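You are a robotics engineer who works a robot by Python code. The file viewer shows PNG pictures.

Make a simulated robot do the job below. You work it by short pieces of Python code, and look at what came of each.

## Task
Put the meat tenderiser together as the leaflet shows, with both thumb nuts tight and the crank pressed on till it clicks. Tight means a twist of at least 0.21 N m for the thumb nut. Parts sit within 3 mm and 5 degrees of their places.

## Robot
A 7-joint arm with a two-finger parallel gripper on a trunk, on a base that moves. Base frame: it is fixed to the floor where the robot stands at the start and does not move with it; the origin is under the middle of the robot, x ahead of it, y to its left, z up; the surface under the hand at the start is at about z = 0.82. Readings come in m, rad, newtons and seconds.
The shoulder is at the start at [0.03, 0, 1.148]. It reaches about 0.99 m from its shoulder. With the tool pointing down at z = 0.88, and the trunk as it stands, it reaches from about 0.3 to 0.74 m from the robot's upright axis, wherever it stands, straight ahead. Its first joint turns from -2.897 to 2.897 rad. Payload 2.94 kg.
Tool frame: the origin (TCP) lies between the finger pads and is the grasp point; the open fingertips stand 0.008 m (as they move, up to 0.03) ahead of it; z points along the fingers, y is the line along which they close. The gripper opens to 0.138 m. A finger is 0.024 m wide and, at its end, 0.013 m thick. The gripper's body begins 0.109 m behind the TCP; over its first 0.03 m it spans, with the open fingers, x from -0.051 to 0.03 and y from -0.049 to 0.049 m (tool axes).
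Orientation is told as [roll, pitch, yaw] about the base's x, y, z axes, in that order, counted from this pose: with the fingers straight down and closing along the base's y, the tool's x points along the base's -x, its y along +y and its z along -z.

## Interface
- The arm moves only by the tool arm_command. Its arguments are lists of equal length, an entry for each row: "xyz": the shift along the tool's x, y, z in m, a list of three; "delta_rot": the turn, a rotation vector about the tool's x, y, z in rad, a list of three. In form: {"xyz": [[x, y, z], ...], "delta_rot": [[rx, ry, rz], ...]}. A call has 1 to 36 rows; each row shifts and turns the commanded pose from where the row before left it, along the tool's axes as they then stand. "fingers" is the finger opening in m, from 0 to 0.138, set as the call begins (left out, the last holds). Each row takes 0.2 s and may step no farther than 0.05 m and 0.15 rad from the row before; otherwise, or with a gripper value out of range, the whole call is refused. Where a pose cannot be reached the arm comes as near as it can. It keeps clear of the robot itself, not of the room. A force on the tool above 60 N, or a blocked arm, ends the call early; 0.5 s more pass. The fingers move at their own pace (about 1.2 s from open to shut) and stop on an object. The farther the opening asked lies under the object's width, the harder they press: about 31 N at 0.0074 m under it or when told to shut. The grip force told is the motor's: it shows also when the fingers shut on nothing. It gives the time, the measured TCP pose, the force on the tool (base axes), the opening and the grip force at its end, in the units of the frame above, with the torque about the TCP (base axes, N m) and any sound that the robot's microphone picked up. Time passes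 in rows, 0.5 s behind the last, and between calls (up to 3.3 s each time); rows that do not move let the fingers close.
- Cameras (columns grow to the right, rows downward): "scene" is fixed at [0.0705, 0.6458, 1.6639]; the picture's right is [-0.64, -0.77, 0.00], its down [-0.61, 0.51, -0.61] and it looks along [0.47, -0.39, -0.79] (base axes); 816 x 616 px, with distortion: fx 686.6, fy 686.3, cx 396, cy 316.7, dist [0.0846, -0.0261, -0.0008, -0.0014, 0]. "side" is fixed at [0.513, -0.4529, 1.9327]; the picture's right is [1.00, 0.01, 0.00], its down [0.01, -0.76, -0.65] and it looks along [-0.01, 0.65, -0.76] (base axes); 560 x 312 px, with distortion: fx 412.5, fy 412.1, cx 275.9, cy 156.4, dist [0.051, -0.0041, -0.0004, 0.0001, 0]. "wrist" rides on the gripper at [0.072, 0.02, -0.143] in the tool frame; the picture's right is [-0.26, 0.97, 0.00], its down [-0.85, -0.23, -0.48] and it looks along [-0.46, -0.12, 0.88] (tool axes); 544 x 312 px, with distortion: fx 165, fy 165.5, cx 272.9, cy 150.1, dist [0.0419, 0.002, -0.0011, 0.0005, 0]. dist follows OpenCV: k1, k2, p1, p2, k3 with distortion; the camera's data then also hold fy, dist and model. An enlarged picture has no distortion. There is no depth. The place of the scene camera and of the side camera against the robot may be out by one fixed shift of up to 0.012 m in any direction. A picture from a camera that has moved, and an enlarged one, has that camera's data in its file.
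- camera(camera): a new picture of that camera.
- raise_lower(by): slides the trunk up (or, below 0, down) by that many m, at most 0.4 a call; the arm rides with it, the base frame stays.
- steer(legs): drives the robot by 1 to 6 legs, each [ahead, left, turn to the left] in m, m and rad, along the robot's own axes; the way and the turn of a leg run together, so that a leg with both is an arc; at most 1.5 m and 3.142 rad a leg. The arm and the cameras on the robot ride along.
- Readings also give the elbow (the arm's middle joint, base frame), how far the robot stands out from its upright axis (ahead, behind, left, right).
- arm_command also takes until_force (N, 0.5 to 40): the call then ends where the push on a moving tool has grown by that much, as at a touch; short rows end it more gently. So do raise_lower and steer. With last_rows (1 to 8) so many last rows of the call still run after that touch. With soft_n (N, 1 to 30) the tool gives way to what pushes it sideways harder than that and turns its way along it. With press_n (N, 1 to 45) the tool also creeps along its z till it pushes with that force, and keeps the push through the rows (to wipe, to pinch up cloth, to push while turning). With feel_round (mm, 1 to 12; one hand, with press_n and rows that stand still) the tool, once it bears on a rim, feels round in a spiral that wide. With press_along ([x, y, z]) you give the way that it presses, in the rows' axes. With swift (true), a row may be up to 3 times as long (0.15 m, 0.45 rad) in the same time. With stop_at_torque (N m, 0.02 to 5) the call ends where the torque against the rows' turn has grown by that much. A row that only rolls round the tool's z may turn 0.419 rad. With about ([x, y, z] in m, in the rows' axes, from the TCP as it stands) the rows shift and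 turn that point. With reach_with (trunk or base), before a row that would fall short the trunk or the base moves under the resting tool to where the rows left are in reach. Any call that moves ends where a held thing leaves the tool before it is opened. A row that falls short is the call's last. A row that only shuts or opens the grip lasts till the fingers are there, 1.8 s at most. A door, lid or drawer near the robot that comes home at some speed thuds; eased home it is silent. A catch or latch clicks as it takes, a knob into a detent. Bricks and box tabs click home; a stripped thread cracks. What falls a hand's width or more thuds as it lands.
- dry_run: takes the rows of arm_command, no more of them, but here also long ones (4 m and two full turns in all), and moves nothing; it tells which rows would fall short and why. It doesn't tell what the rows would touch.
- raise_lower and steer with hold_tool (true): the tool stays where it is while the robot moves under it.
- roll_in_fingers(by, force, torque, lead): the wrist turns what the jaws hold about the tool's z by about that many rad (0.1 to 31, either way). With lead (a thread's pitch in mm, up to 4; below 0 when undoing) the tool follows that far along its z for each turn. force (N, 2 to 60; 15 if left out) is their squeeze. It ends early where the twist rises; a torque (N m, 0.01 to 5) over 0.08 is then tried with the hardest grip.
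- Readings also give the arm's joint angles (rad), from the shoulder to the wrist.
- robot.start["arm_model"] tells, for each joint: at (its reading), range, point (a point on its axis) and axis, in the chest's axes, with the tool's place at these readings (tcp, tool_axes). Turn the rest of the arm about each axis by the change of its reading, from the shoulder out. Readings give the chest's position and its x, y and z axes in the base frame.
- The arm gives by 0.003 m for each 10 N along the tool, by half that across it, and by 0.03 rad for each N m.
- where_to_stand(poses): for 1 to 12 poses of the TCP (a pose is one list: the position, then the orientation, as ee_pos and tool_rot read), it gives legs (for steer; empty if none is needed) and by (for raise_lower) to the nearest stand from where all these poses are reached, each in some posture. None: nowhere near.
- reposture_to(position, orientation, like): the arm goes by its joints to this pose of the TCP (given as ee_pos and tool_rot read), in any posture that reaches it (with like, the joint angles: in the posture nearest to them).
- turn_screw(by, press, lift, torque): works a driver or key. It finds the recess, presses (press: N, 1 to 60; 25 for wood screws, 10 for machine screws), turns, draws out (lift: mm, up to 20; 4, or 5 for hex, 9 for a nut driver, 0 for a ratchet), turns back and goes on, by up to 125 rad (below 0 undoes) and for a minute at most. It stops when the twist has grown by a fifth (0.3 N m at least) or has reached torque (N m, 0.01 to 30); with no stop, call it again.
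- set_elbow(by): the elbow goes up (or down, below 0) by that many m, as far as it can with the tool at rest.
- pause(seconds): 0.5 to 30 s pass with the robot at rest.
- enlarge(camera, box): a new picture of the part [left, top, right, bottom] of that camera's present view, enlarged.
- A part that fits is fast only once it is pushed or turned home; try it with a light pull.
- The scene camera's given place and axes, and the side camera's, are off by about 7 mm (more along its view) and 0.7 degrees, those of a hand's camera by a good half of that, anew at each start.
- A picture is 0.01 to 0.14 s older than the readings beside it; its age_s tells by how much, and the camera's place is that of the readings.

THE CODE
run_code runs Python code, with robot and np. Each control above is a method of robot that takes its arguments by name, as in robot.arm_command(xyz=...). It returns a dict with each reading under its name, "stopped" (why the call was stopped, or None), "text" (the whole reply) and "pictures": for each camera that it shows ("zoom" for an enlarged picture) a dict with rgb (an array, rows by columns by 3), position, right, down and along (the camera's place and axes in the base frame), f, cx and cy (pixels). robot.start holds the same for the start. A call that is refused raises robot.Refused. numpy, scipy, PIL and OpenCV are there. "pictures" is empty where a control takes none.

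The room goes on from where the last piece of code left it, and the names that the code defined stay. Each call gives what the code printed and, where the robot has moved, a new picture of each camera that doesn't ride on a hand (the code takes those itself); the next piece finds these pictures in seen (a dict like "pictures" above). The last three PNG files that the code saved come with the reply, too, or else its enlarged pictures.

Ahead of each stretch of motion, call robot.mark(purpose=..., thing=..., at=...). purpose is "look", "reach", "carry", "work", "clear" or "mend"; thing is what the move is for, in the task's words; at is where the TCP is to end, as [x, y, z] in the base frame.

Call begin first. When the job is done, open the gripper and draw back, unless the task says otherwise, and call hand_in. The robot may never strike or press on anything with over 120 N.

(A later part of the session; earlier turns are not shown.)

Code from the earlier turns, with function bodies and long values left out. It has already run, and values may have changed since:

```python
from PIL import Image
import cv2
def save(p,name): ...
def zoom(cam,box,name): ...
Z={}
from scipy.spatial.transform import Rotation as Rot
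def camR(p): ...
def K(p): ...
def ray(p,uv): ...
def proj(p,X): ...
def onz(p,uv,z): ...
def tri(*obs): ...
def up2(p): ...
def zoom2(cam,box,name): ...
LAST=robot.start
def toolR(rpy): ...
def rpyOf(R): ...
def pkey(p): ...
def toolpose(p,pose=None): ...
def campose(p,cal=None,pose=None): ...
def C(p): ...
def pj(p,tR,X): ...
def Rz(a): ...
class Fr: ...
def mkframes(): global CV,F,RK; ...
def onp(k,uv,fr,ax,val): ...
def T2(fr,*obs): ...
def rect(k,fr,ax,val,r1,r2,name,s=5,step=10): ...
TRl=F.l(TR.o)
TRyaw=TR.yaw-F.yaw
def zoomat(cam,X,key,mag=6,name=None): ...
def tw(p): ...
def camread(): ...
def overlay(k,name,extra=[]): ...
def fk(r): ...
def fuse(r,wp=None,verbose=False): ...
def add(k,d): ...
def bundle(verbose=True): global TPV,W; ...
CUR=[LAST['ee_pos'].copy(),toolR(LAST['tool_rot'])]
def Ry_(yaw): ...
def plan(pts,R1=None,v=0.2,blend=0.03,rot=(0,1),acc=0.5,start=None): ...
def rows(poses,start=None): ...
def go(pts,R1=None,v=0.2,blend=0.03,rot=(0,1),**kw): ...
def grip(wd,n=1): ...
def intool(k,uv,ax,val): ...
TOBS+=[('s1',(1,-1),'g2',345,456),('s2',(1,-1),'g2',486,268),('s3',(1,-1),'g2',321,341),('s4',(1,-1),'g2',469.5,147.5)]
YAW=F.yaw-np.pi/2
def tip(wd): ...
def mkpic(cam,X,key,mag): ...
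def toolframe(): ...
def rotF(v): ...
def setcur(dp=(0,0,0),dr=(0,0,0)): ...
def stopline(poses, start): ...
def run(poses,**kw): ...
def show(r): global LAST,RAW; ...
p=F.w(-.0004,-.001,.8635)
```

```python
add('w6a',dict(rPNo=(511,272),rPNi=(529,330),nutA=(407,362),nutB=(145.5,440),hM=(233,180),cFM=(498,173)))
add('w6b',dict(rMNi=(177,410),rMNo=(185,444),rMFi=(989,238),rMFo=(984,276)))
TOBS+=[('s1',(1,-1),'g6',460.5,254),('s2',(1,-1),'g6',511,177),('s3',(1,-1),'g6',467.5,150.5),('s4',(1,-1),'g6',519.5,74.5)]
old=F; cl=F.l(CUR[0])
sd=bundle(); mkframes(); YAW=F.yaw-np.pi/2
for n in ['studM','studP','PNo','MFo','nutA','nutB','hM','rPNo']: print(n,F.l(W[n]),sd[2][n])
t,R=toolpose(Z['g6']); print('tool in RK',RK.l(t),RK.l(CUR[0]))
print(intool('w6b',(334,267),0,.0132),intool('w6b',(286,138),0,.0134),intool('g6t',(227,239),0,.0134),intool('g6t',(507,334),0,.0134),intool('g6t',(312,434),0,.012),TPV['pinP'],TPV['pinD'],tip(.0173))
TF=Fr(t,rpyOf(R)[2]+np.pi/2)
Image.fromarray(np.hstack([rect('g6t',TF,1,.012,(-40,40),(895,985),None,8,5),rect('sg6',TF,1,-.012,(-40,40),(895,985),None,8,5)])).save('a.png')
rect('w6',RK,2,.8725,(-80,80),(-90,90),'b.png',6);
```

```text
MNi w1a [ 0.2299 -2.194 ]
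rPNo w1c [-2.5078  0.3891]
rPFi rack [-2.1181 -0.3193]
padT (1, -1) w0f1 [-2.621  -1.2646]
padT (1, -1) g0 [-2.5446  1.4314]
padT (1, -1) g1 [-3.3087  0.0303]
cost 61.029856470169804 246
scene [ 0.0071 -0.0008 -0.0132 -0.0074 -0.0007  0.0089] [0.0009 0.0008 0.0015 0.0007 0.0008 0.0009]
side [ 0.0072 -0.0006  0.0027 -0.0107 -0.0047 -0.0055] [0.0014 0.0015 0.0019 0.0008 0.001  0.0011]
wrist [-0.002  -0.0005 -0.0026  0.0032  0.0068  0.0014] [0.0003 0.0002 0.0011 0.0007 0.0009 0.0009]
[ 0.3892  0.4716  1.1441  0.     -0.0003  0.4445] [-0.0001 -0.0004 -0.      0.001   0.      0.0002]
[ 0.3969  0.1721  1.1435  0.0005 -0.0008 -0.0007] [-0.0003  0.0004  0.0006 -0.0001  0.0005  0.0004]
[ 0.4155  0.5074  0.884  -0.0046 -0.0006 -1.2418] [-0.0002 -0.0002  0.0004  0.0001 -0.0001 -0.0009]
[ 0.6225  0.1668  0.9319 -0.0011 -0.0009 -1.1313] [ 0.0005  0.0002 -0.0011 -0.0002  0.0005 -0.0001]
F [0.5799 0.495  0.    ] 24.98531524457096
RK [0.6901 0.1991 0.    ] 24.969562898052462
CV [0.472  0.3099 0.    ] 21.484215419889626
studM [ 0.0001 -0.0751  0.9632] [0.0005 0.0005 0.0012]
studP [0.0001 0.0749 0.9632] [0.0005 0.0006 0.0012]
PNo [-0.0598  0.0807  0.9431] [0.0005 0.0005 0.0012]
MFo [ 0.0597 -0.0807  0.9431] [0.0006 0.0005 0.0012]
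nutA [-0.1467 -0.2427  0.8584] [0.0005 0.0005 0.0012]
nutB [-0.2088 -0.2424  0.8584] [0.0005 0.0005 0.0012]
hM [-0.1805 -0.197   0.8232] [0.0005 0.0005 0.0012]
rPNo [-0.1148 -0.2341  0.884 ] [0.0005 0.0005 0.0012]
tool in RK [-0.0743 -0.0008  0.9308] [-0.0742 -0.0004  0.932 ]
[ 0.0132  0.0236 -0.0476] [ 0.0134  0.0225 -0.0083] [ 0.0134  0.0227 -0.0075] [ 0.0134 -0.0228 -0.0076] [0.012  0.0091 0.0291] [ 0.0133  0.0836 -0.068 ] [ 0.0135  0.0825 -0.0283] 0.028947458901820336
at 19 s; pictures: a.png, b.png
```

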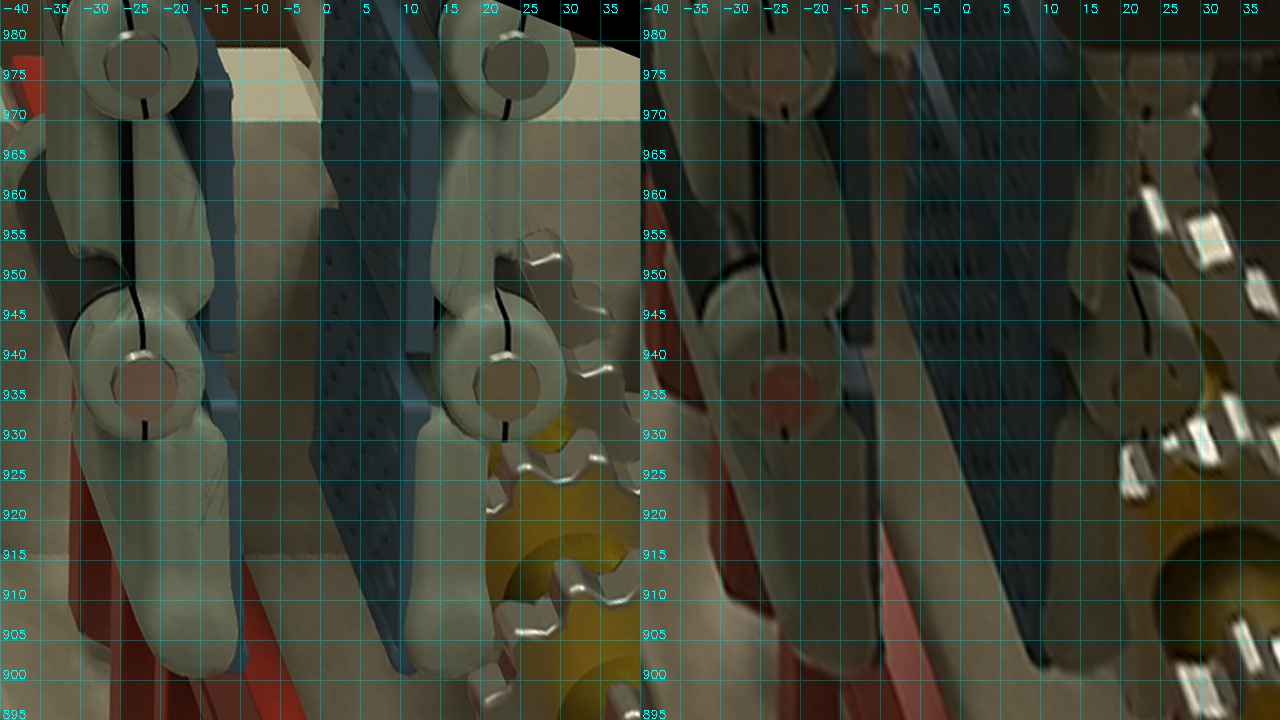

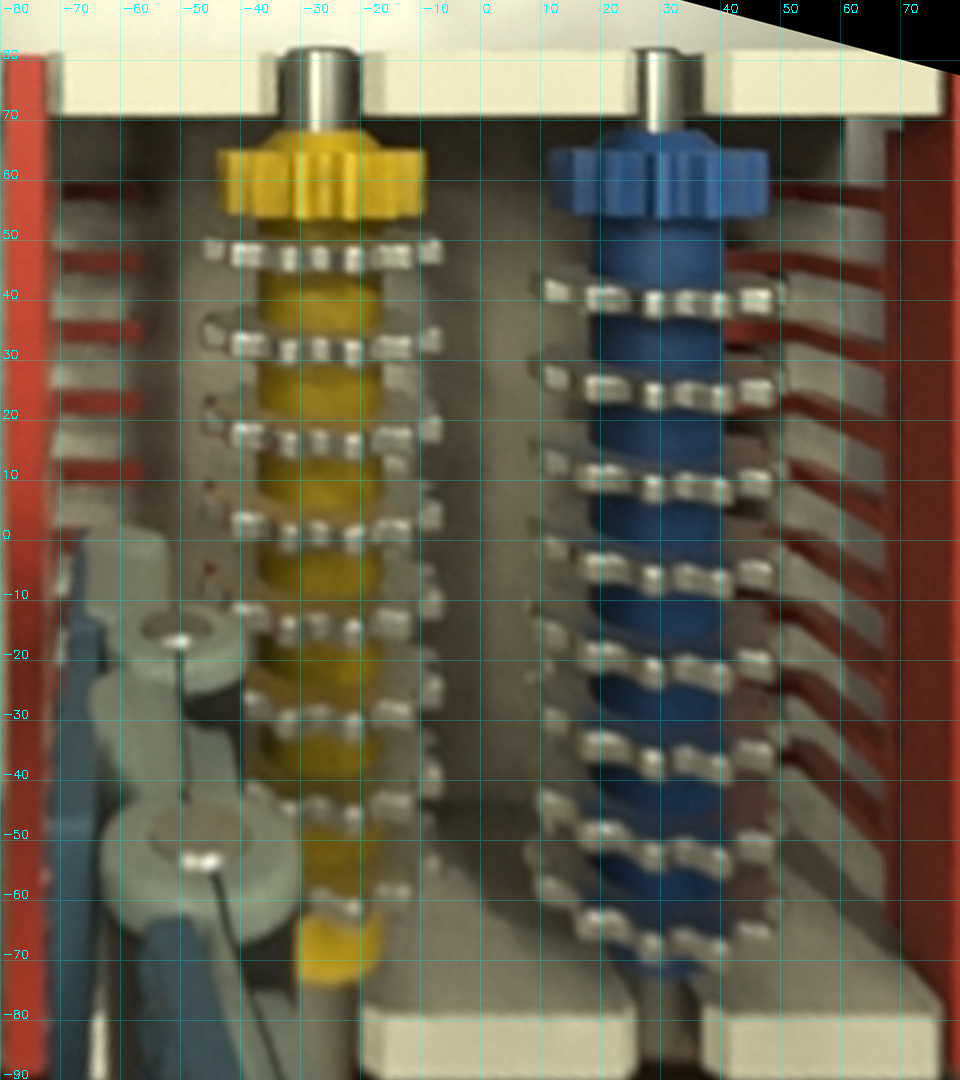

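```python
ZT=W['PNo'][2]; ZR=W['rPNo'][2]; print(ZT,ZR)
setcur((-.1,-.4,-.7),(0,0,2))
r=go([RK.w(-.0748,0,ZR+.0155)],Ry_(RK.yaw-np.pi/2),v=.07)
r=grip(0.0)
def rects(keys,fr,z,r1,r2,name,s=5,step=10): Image.fromarray(np.hstack([rect(k,fr,2,z,r1,r2,None,s,step) for k in keys])).save(name)
zoomat('wrist',tw([0.01,0,.02]),'w7',1.6)
G0=RK.l(LAST['ee_pos']); print(G0)
assert 0.003<r['grip_width']<0.008
robot.mark(purpose='carry',thing='near comb',at=list(F.w(-.0462,0,ZT+.0155)))
r=go([RK.w(-.0755,0,.985),RK.w(-.06,.08,1.04),F.w(-.0462,0,1.04),F.w(-.0462,0,ZT+.0155+.022)],Ry_(YAW),blend=.035)
def look3(tag,X,mw=1.6,ms=4.5,md=6,Xw=None):
    zoomat('wrist',tw([0.01,0,.02]) if Xw is None else Xw,'w'+tag,mw); zoomat('scene',X,'s'+tag,ms); zoomat('side',X,'d'+tag,md); return ['w'+tag,'s'+tag,'d'+tag]
ks=look3('8',F.w(-.046,0,.955))
rects(ks,F,ZT+.022,(-75,-15),(-95,95),'a.png',6,5); save(Z['s8'],'b.png'); overlay('w8','c.png')
```

```text
0.943053918087834 0.8840459506074627
t 20.2 F [ -99.6 -314.8  898.8] rot [ -0.1   -0.05 -64.83] f(F) [ 0.8 -0.2  0.2] tq [0.02 0.   0.  ] w 0.0173 0.1 stop None
   meas-cmd [ 0.3  0.  -0.7] [-0.9  1.8  3.5]
t 21.0 F [-100.2 -314.4  899.2] rot [ -0.04  -0.01 -64.85] f(F) [ 0.2 -0.4 -0.2] tq [-0.03  0.03  0.  ] w 0.006 30.2 stop None
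    {'mean force': [0.0, 0.19, -0.09]}
   meas-cmd [-0.3  0.3 -0.3] [-0.2  0.7  3.2]
[-0.0751  0.0003  0.8992]
t 24.2 F [-44.7   1.2 981. ] rot [  0.08   0.36 -64.86] f(F) [0.3 0.4 0.3] tq [0.01 0.   0.03] w 0.006 29.9 stop None
   meas-cmd [1.5 1.2 0.4] [ 6.3 -1.4  2.7]
at 24 s; pictures: scene, side, a.png, b.png, c.png
```

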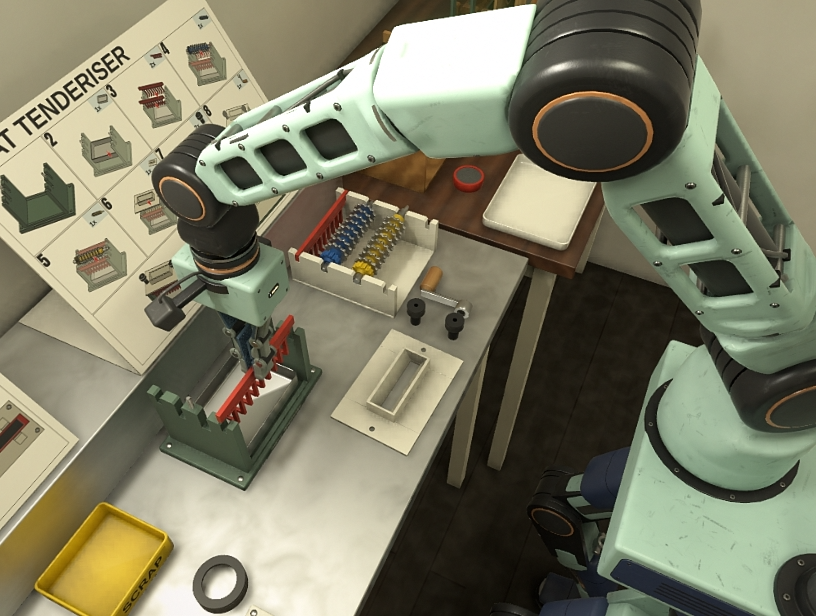

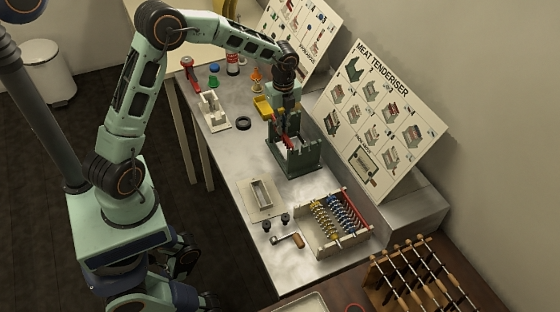

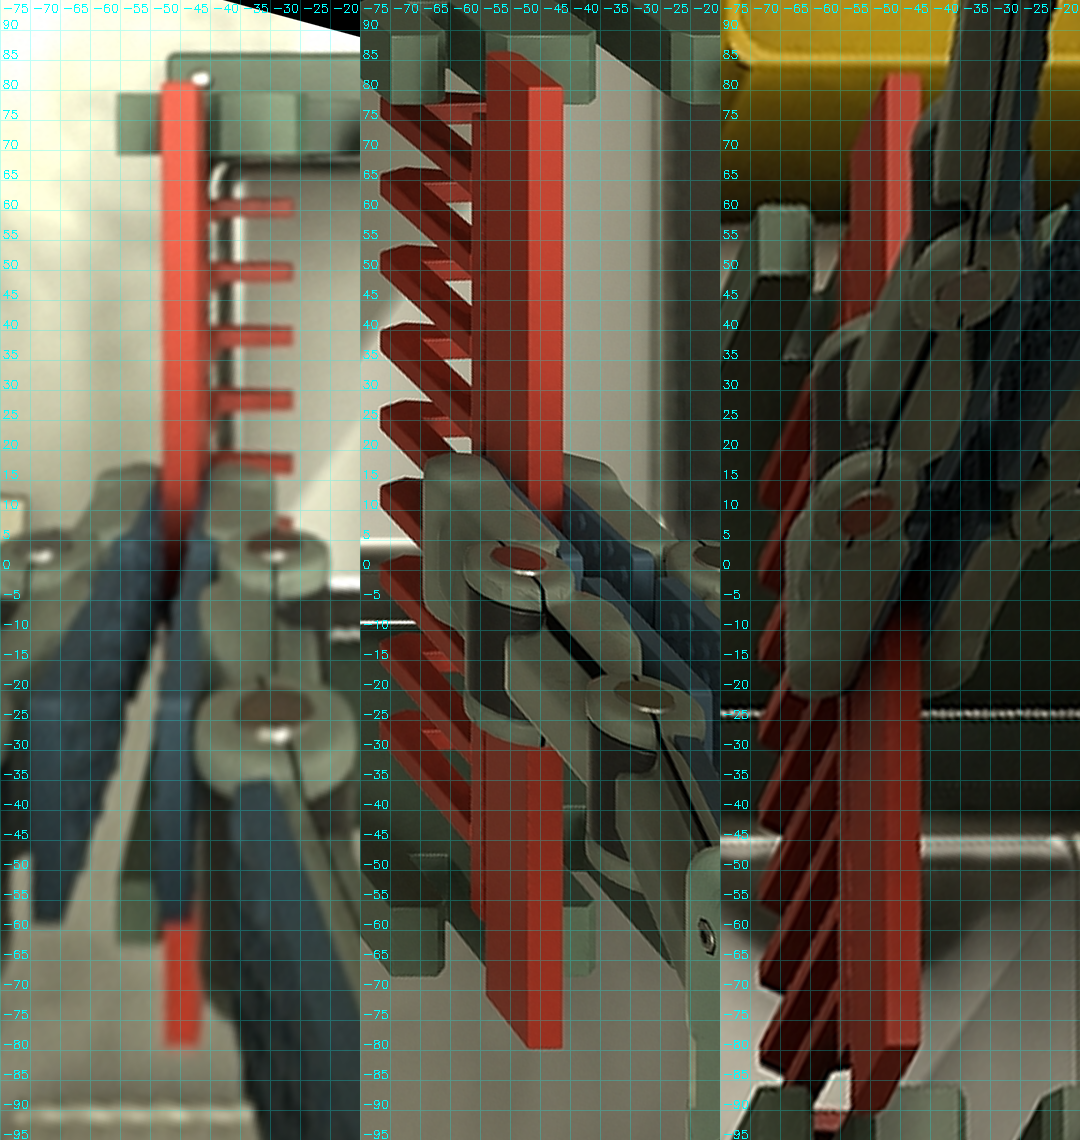

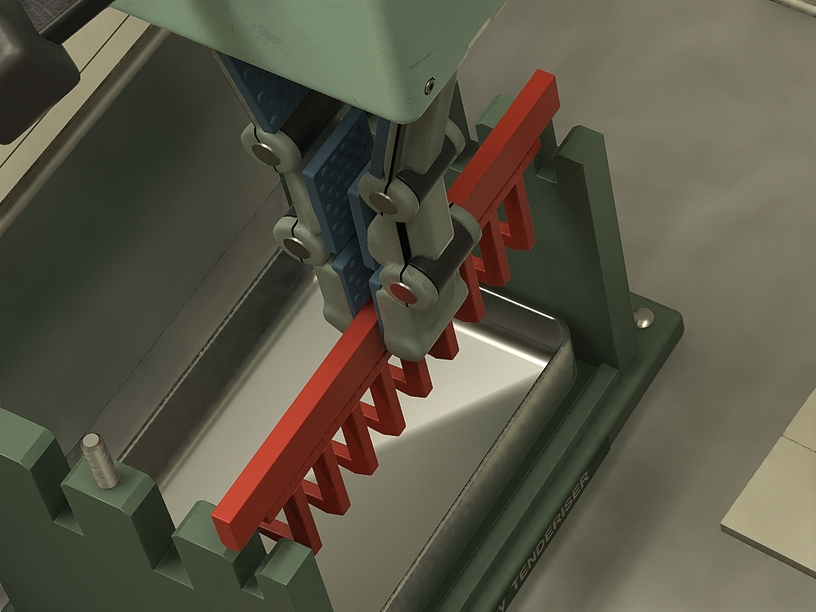

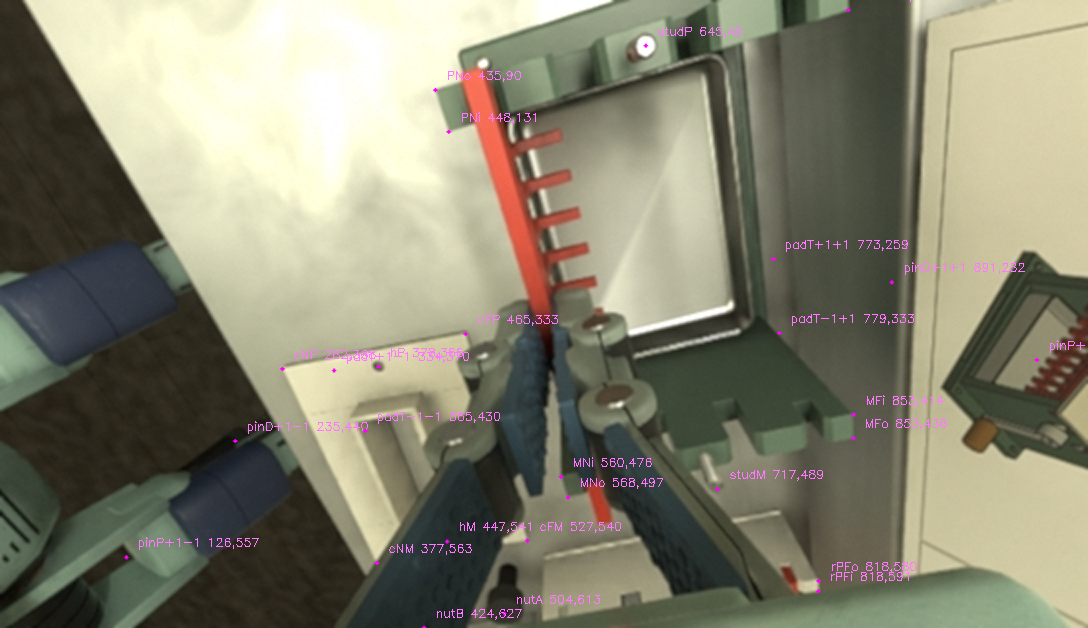

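```python
setcur((1.1,.9,.4),(3,0,1))
def seat(x,y,z1,R1,v=.02,f=5,z0=None):
    p=F.w(x,y,CUR[0][2]-.0003 if z0 is None else z0)
    ps=[(p,R1)]+plan([F.w(x,y,z1)],R1,v=v,start=(p,R1))
    r=run(ps,until_force=f)
    if r['stopped']: CUR[:]=[F.w(x,y,LAST['ee_pos'][2]),R1]
    return r
r=seat(-.0462,0,ZT+.0155-.003,Ry_(YAW))
ks=look3('9',F.w(-.046,0,.94))
rects(ks,F,ZT,(-75,-15),(-95,95),'a.png',6,5); save(Z['s9'],'b.png')
```

```text
t 26.3 F [-45.8   0.  960.9] rot [  0.05  -0.19 -65.07] f(F) [ 0.6 -0.3  0.1] tq [ 0.02 -0.01 -0.01] w 0.006 30.3 stop stopped in row 8: the force on the tool changed by as much as was asked; the commanded pose now lies on the row's line, as far along as the tool got
   meas-cmd [ 0.2 -0.2 -0. ] [-3.3 -0.8 -1. ]
at 26 s; pictures: scene, side, a.png, b.png
```

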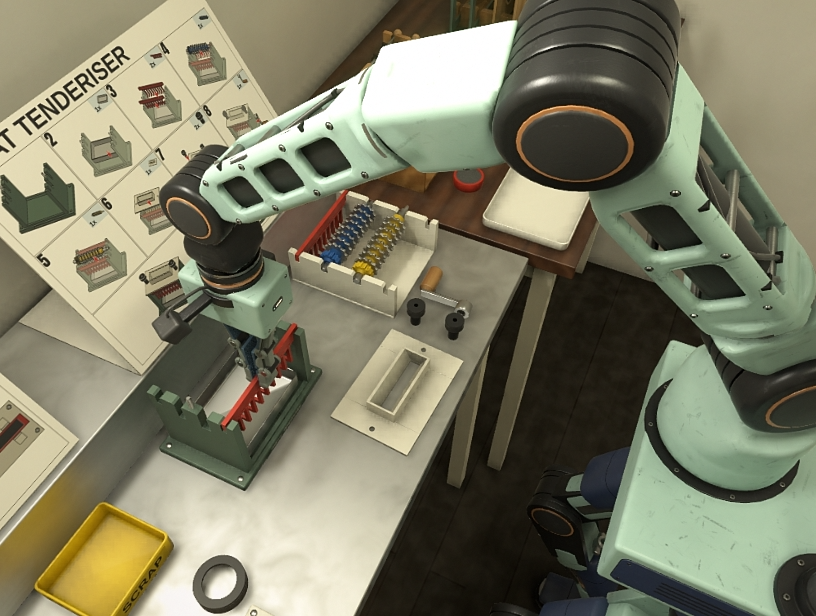

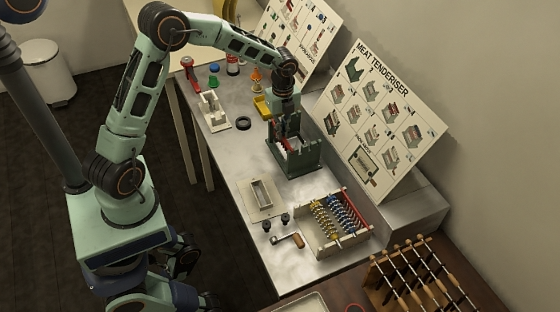

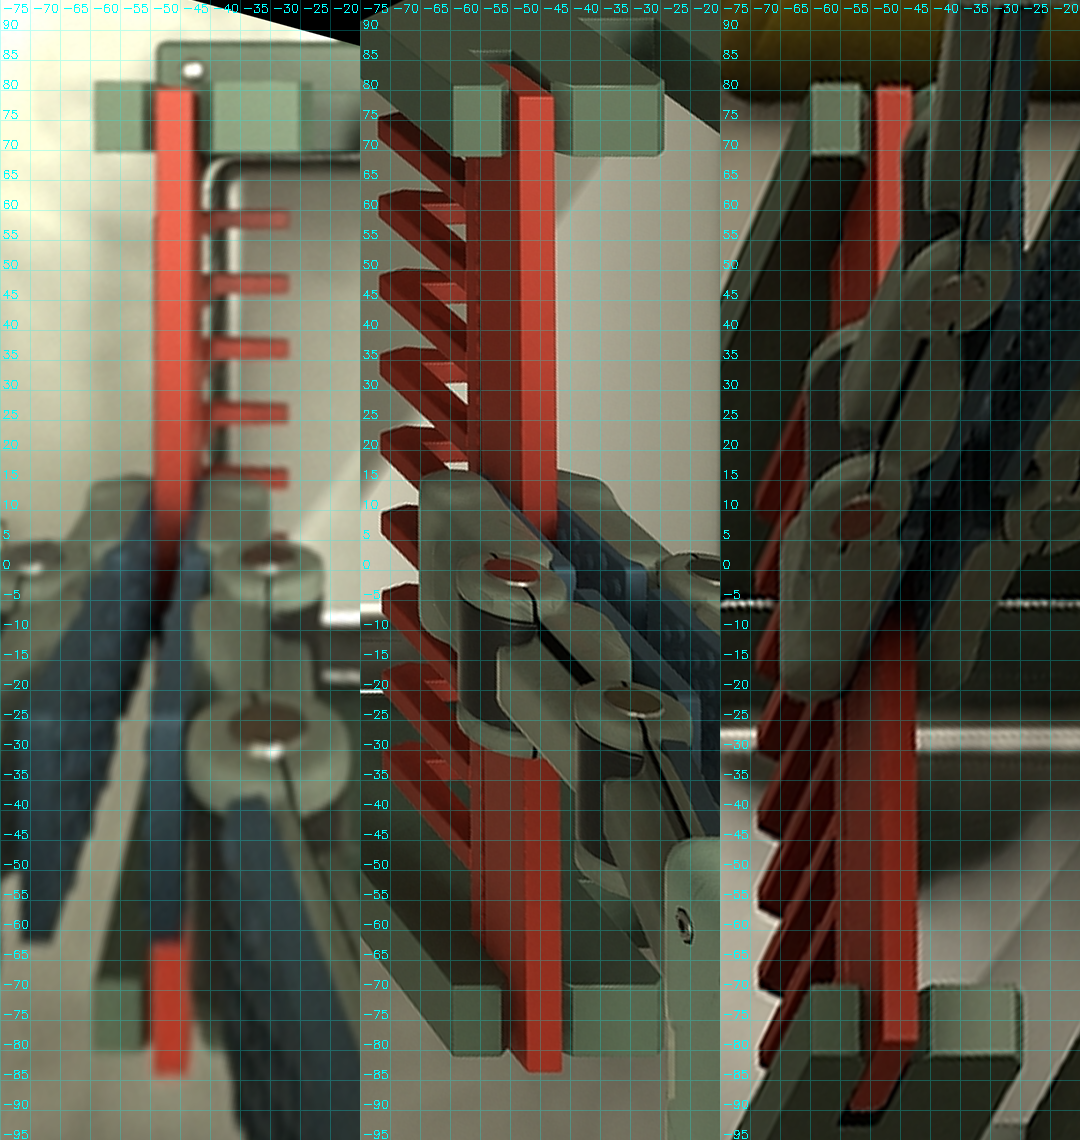

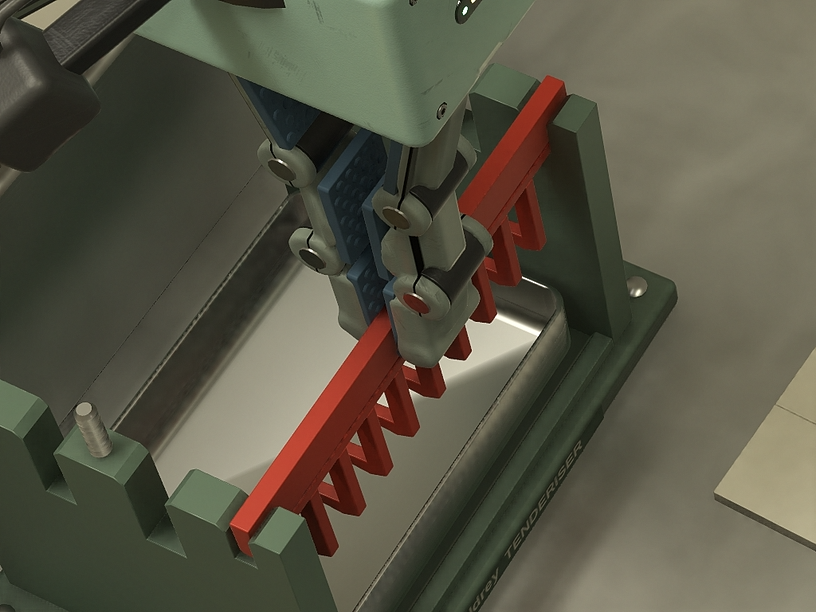

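```python
robot.mark(purpose='clear',thing='near comb',at=list(F.w(-.0462,0,1.0)))
p=F.w(-.0462,0,ZT+.016)
r=run([(p,CUR[1])]*2,fingers=.016)
robot.mark(purpose='reach',thing='far comb',at=list(RK.w(.0745,0,ZR+.0155)))
r=go([F.w(-.0462,0,1.02),RK.w(.06,0,1.0),RK.w(.0735,0,.96),RK.w(.0735,0,.945)],Ry_(RK.yaw-np.pi/2),blend=.035)
zoomat('scene',F.w(-.046,0,.94),'s10',4.5); rects(['s10'],F,ZT,(-75,75),(-95,95),'a.png',4,10)
zoomat('wrist',tw([0.01,0,.02]),'w10',1.5); overlay('w10','b.png')
zoomat('scene',tw([0,0.02,-.05]),'g10',3.5,'c.png')
print('shelf',onp('w10',(0,0),F,2,.82))
```

```text
t 26.9 F [-47.1   1.  958.9] rot [ -0.02  -0.19 -64.96] f(F) [-1.   0.9 -0.1] tq [ 0.03  0.03 -0.03] w 0.0162 0.1 stop None
   meas-cmd [-0.9  1.  -0.2] [-3.3  0.3  0.9]
t 30.0 F [  47.8 -315.9  946.9] rot [ -0.01  -0.19 -65.01] f(F) [0.6 0.3 1.3] tq [-0.02 -0.05  0.02] w 0.0162 0.1 stop None
   meas-cmd [-0.6 -1.1  1.9] [-3.3  0.2  0.4]
shelf [-0.1555 -0.1438  0.82  ]
at 30 s; pictures: scene, side, a.png, b.png, c.png
```

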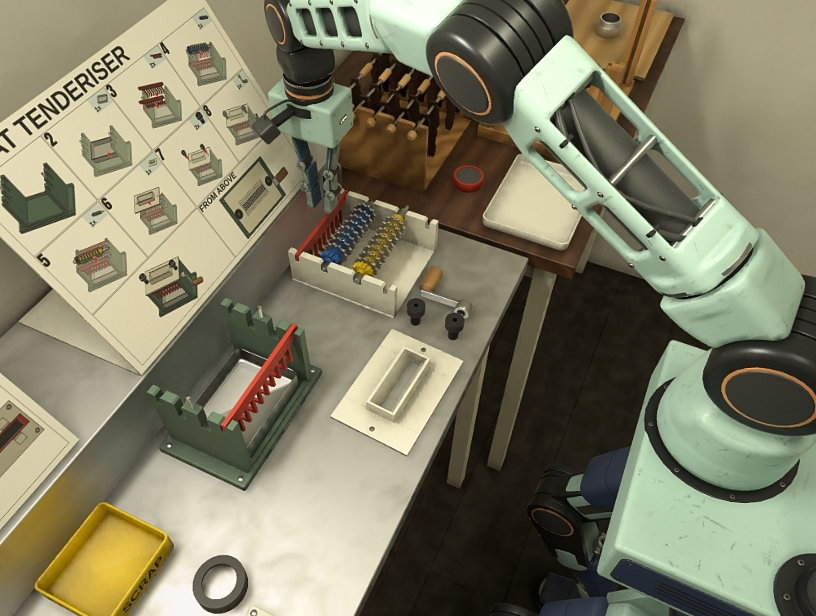

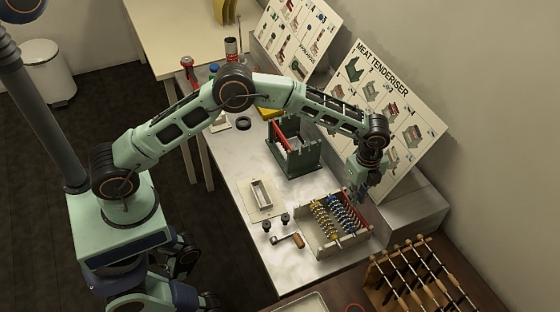

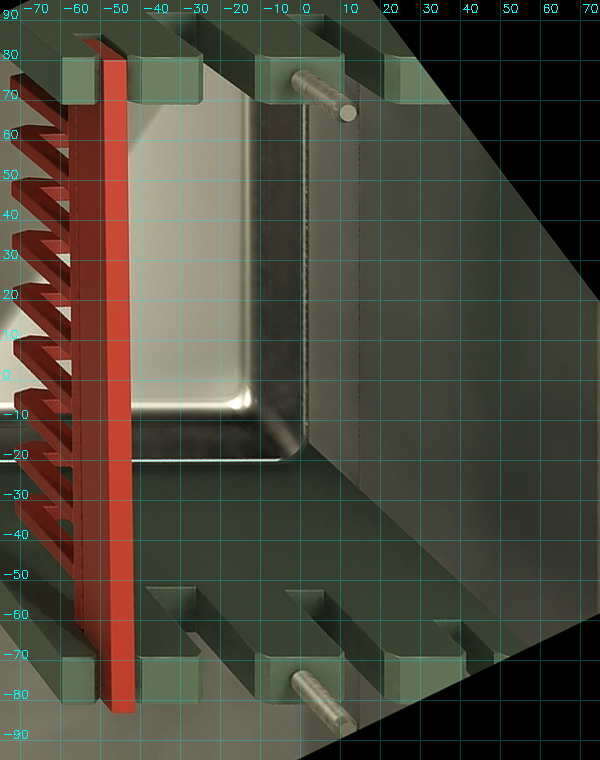

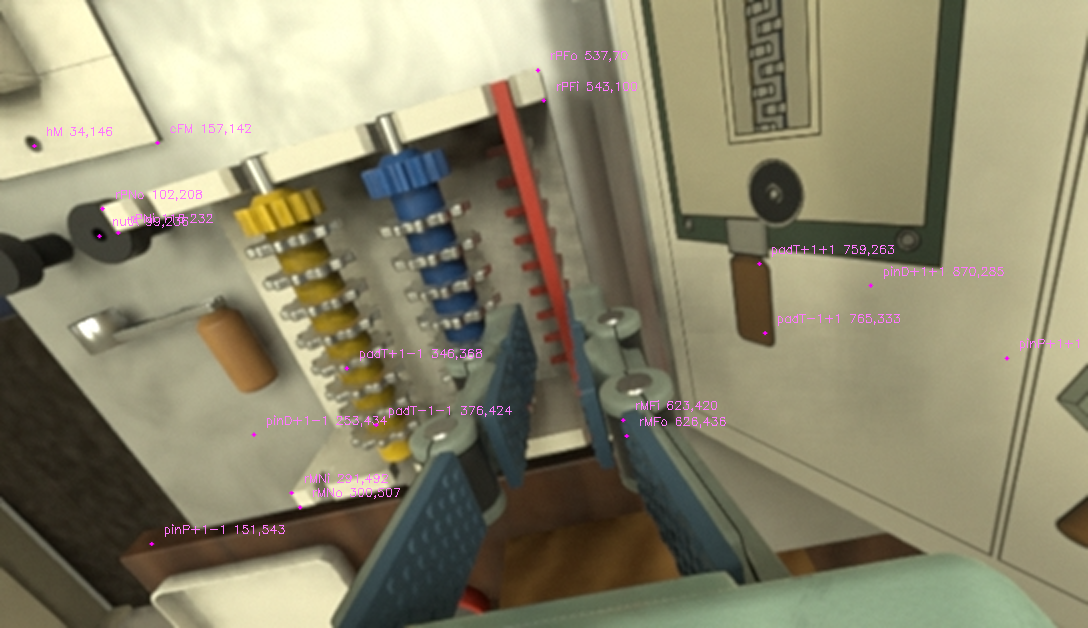

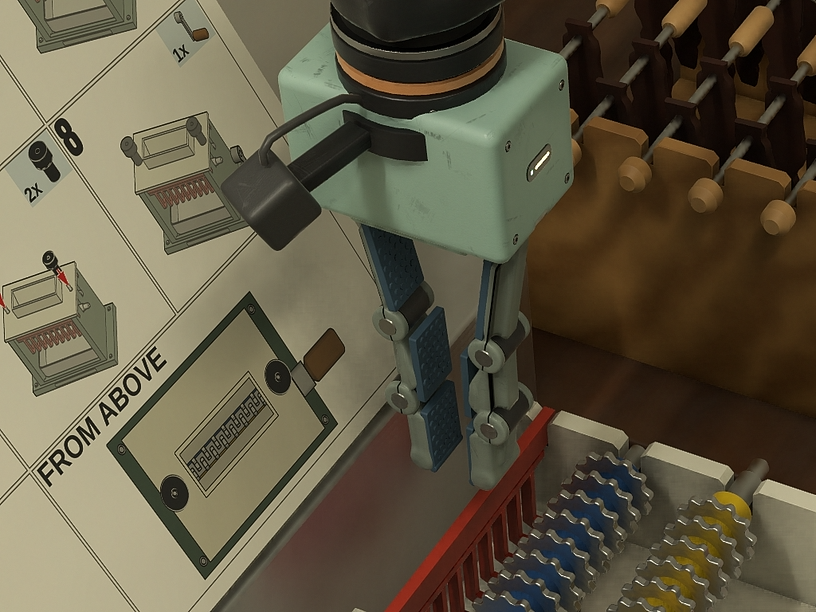

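```python
zoomat('scene',F.w(-.046,-.075,.94),'s10m',12); zoomat('scene',F.w(-.046,.075,.94),'s10p',12); zoomat('side',F.w(-.046,-.075,.94),'d10m',12); zoomat('side',F.w(-.046,.075,.94),'d10p',12)
Image.fromarray(np.hstack([Z['s10m']['rgb'],Z['s10p']['rgb']]).astype(np.uint8)).save('a.png')
Image.fromarray(np.hstack([Z['d10m']['rgb'][:,200:920],Z['d10p']['rgb'][:,200:920]]).astype(np.uint8)).save('b.png')
Image.fromarray(np.hstack([rect('d10m',F,1,-.0807,(-65,-25),(915,955),None,14,5),rect('s10p',F,1,.0807,(-65,-25),(915,955),None,14,5)])).save('c.png')
```

```text
at 30 s; pictures: a.png, b.png, c.png
```

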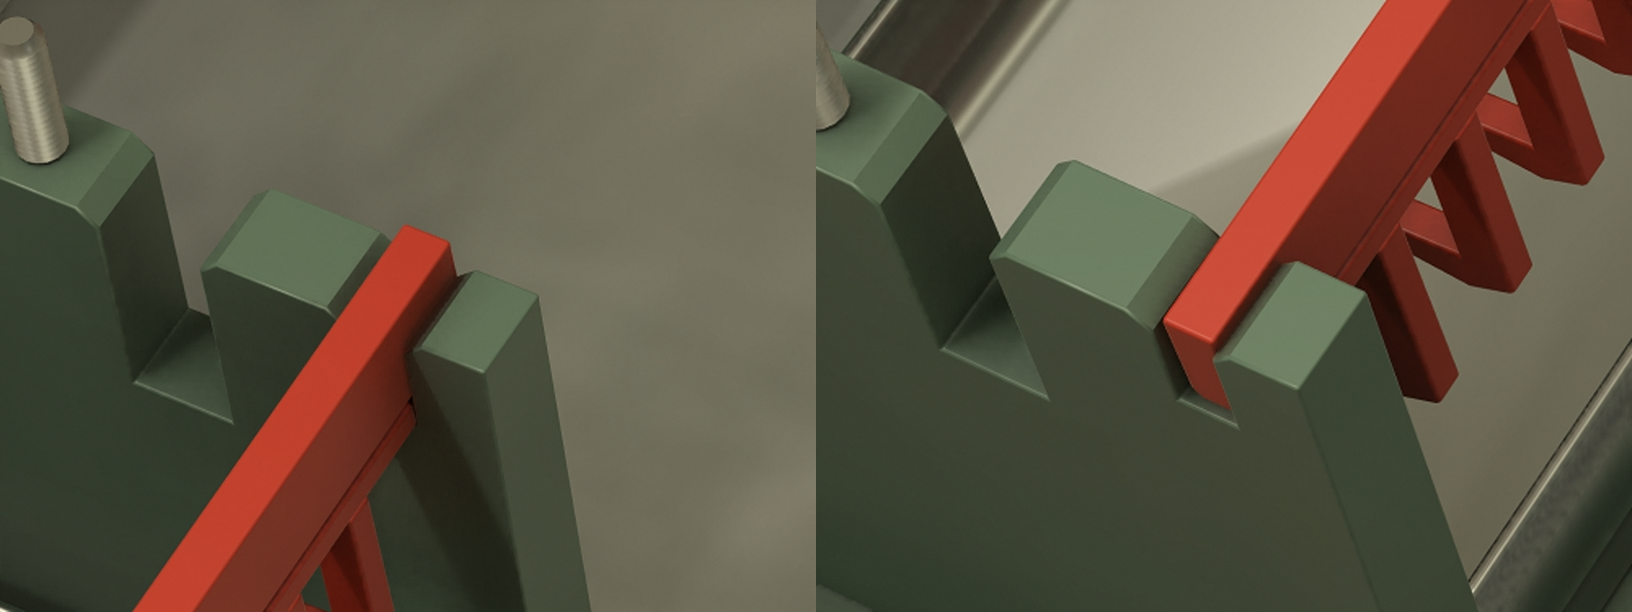

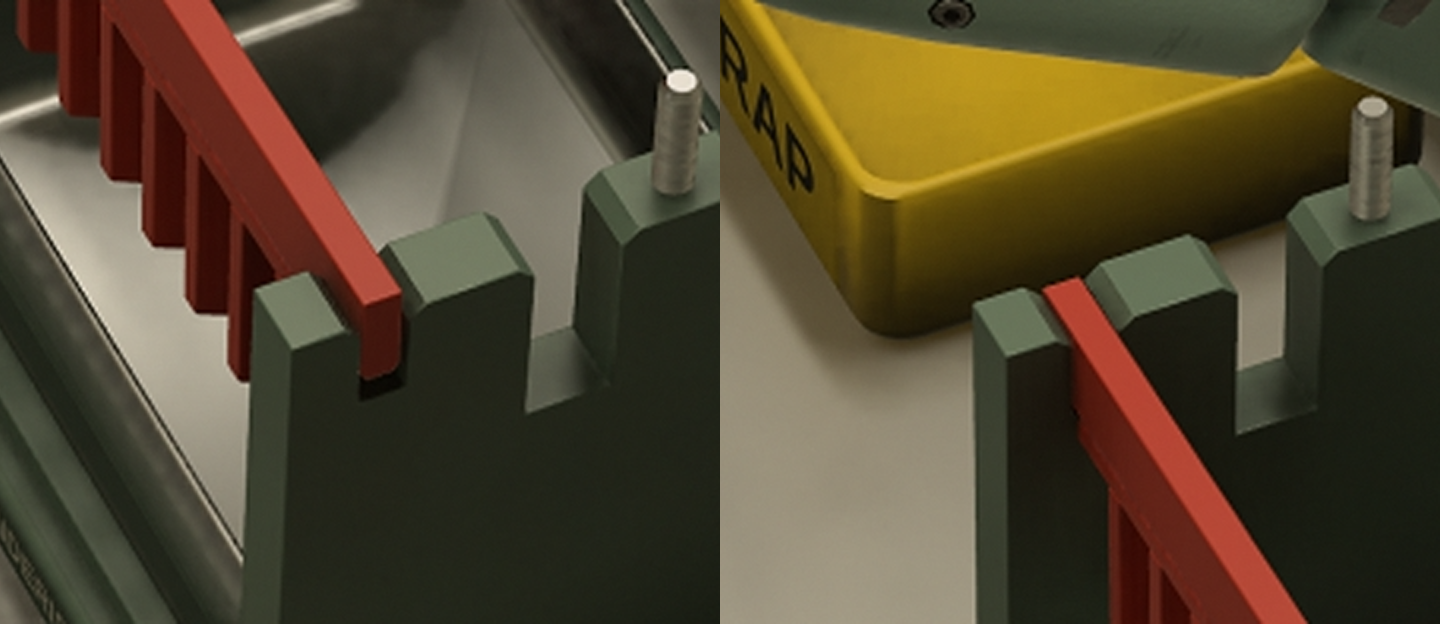

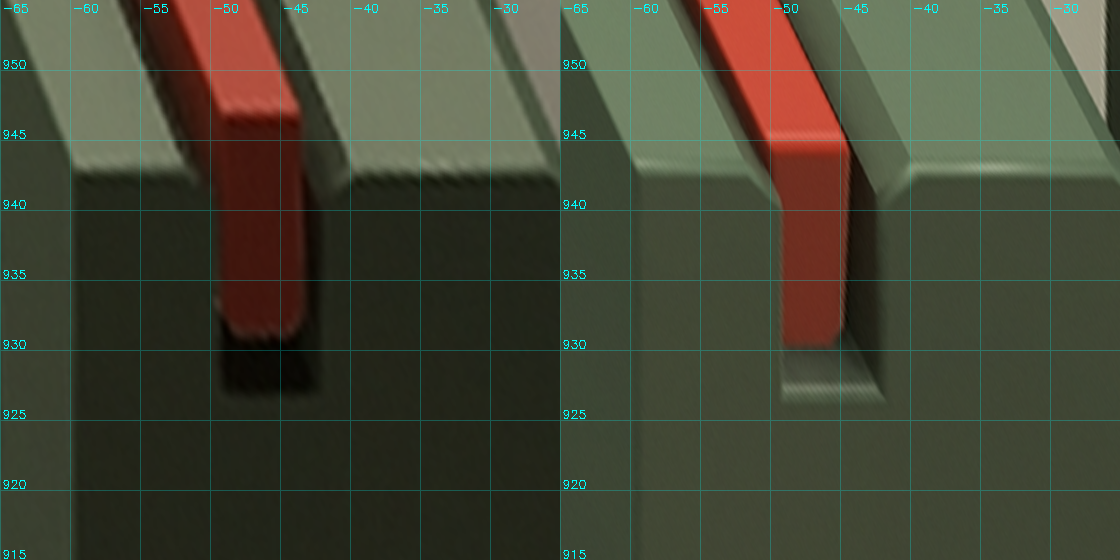

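```python
zoomat('scene',F.w(0,-.04,.85),'s11',6,'b.png'); zoomat('side',F.w(0,.04,.85),'d11',7,'c.png')
TR=Fr(F.w(TRl),F.yaw+TRyaw)
def edgepos(k,fr,z,ax,c,rng,half=4):
    r1,r2=((c-half,c+half),rng) if ax==0 else (rng,(c-half,c+half))
    p=C(k); u=np.arange(r1[0],r1[1],.1); v=np.arange(r2[0],r2[1],.1); U,V=np.meshgrid(u,v)
    L=np.stack([U/1000,V/1000,U*0+z],-1); cc=(fr.w(L)-p['position'])@camR(p)
    im=cv2.remap(p['rgb'].astype(np.float32).mean(2),(p['f']*cc[...,0]/cc[...,2]+p['cx']).astype(np.float32),(p['f']*cc[...,1]/cc[...,2]+p['cy']).astype(np.float32),cv2.INTER_CUBIC)
    pr=im.mean(ax); return round((u if ax==0 else v)[pr.argmax()],2)
for z in (.843,.844,.845): print(z,[edgepos(k,TR,z,1,c,(15,35)) for k in ('tray','stray') for c in (-66,66)])
for z in (.853,.854,.855,.856): print(z,edgepos('s11',F,z,1,-66,(15,35)),edgepos('d11',F,z,1,67,(15,35)),edgepos('d6',F,z,1,67,(-42,-33)),edgepos('s11',F,z,0,50,(-40,0)),edgepos('s6',F,z,0,-49,(-40,0)))
print('table',W['hM'][2]-.003)
for uv in [(212,420),(203,406),(588,571)]: print(onp('w1',uv,F,1,-.069))
print(onp('sw2',(755,392),F,1,.069),onp('sw2',(447,497),F,1,.069),onp('sw1',(395,505),F,1,-.0807),onp('w2',(588,513),F,1,.0807))
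print(onp('w2c',(201,365),CV,1,.0858),onp('w2c',(198,384),CV,1,.0858))
```

```text
0.843 [np.float64(-66.9), np.float64(66.2), np.float64(-65.7), np.float64(67.5)]
0.844 [np.float64(-66.6), np.float64(66.4), np.float64(-66.5), np.float64(66.5)]
0.845 [np.float64(-66.2), np.float64(66.6), np.float64(-67.3), np.float64(65.6)]
0.853 -66.8 69.8 69.8 50.9 -47.3
0.854 -66.3 68.9 69.0 50.3 -47.7
0.855 -65.7 68.1 68.1 49.7 -48.1
0.856 -65.2 67.3 67.3 49.2 -48.6
table 0.8201878616479842
[ 0.0522 -0.069   0.8297]
[ 0.0537 -0.069   0.8346]
[-0.0531 -0.069   0.8339]
[0.053 0.069 0.83 ] [-0.0502  0.069   0.8295] [-0.0597 -0.0807  0.8309] [-0.0597  0.0807  0.8309]
[-0.06    0.0858  0.8187] [-0.0599  0.0858  0.8231]
at 30 s; pictures: b.png, c.png
```

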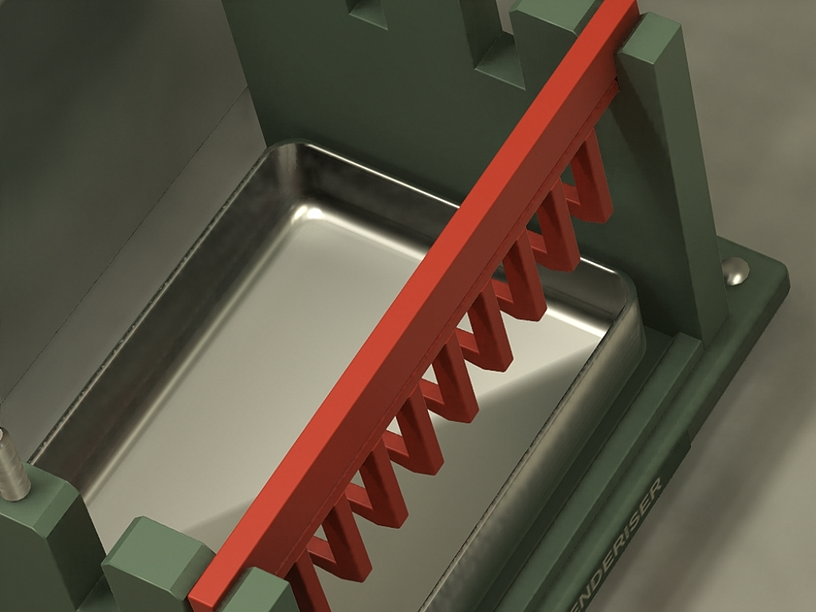

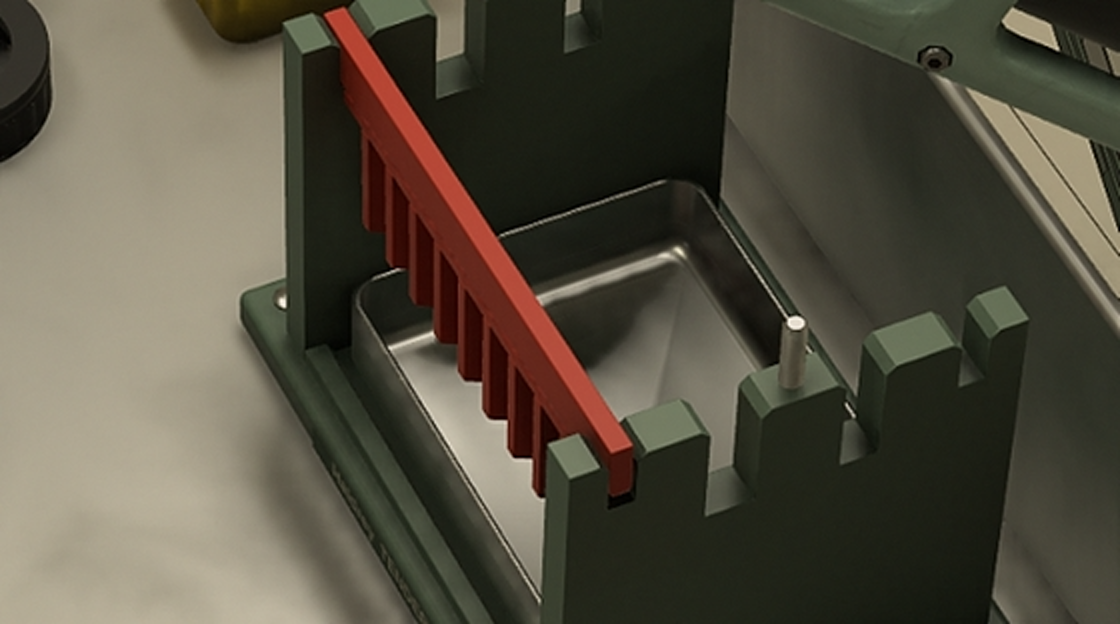

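```python
a=T2(F,('g10',251,308),('w10',908,240)); b=T2(F,('g10',325,421),('w10',688,226)); print(a,b)
sl=(a[0][0]-b[0][0])/(a[0][2]-b[0][2]); xl=b[0][0]+sl*(1008-b[0][2]); print('leaflet x at 1.008',xl)
assert xl>108
setcur((-.3,-.7,1.2),(-2,0,0))
r=go([RK.w(.0745,0,ZR+.0155)],Ry_(RK.yaw-np.pi/2),v=.07)
r=grip(0.0)
G0=RK.l(LAST['ee_pos']); print(G0)
assert 0.003<r['grip_width']<0.008
robot.mark(purpose='carry',thing='far comb',at=list(F.w(.0462,0,ZT+.0155)))
r=go([RK.w(.0745,0,.985),RK.w(.07,.08,1.04),F.w(.0462,0,1.04),F.w(.0462,0,ZT+.0155+.023)],Ry_(YAW),blend=.035)
ks=look3('12',F.w(.046,0,.955))
rects(ks,F,ZT+.023,(15,75),(-95,95),'a.png',6,5); save(Z['s12'],'b.png')
```

```text
(array([ 124.3, -284.1,  998. ]), 0.15) (array([  96.2, -284.9,  946.3]), 0.17)
leaflet x at 1.008 129.73520309477755
t 31.3 F [  48.1 -313.   897.2] rot [  0.01  -0.18 -65.03] f(F) [ 0.6  0.1 -0.2] tq [ 0.    0.   -0.02] w 0.0162 0.0 stop None
   meas-cmd [-1.3  1.8 -2.4] [-3.1 -0.2  0.1]
t 32.1 F [  50. -313.  899.] rot [  0.2   -0.19 -65.  ] f(F) [2.8 0.7 0.5] tq [-0.01 -0.07  0.  ] w 0.0062 30.1 stop None
    {'mean force': [1.09, 0.61, -0.27]}
   meas-cmd [ 0.6  1.8 -0.6] [-3.4 -3.5  0.6]
[0.0751 0.0018 0.899 ]
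t 35.4 F [ 46.7   1.3 980.9] rot [ -0.01   0.17 -65.08] f(F) [ 1.  -0.  -0.6] tq [-0.03 -0.02 -0.04] w 0.0062 30.2 stop None
   meas-cmd [ 0.5  1.3 -0.7] [ 3.   0.2 -1.2]
at 35 s; pictures: scene, side, a.png, b.png
```

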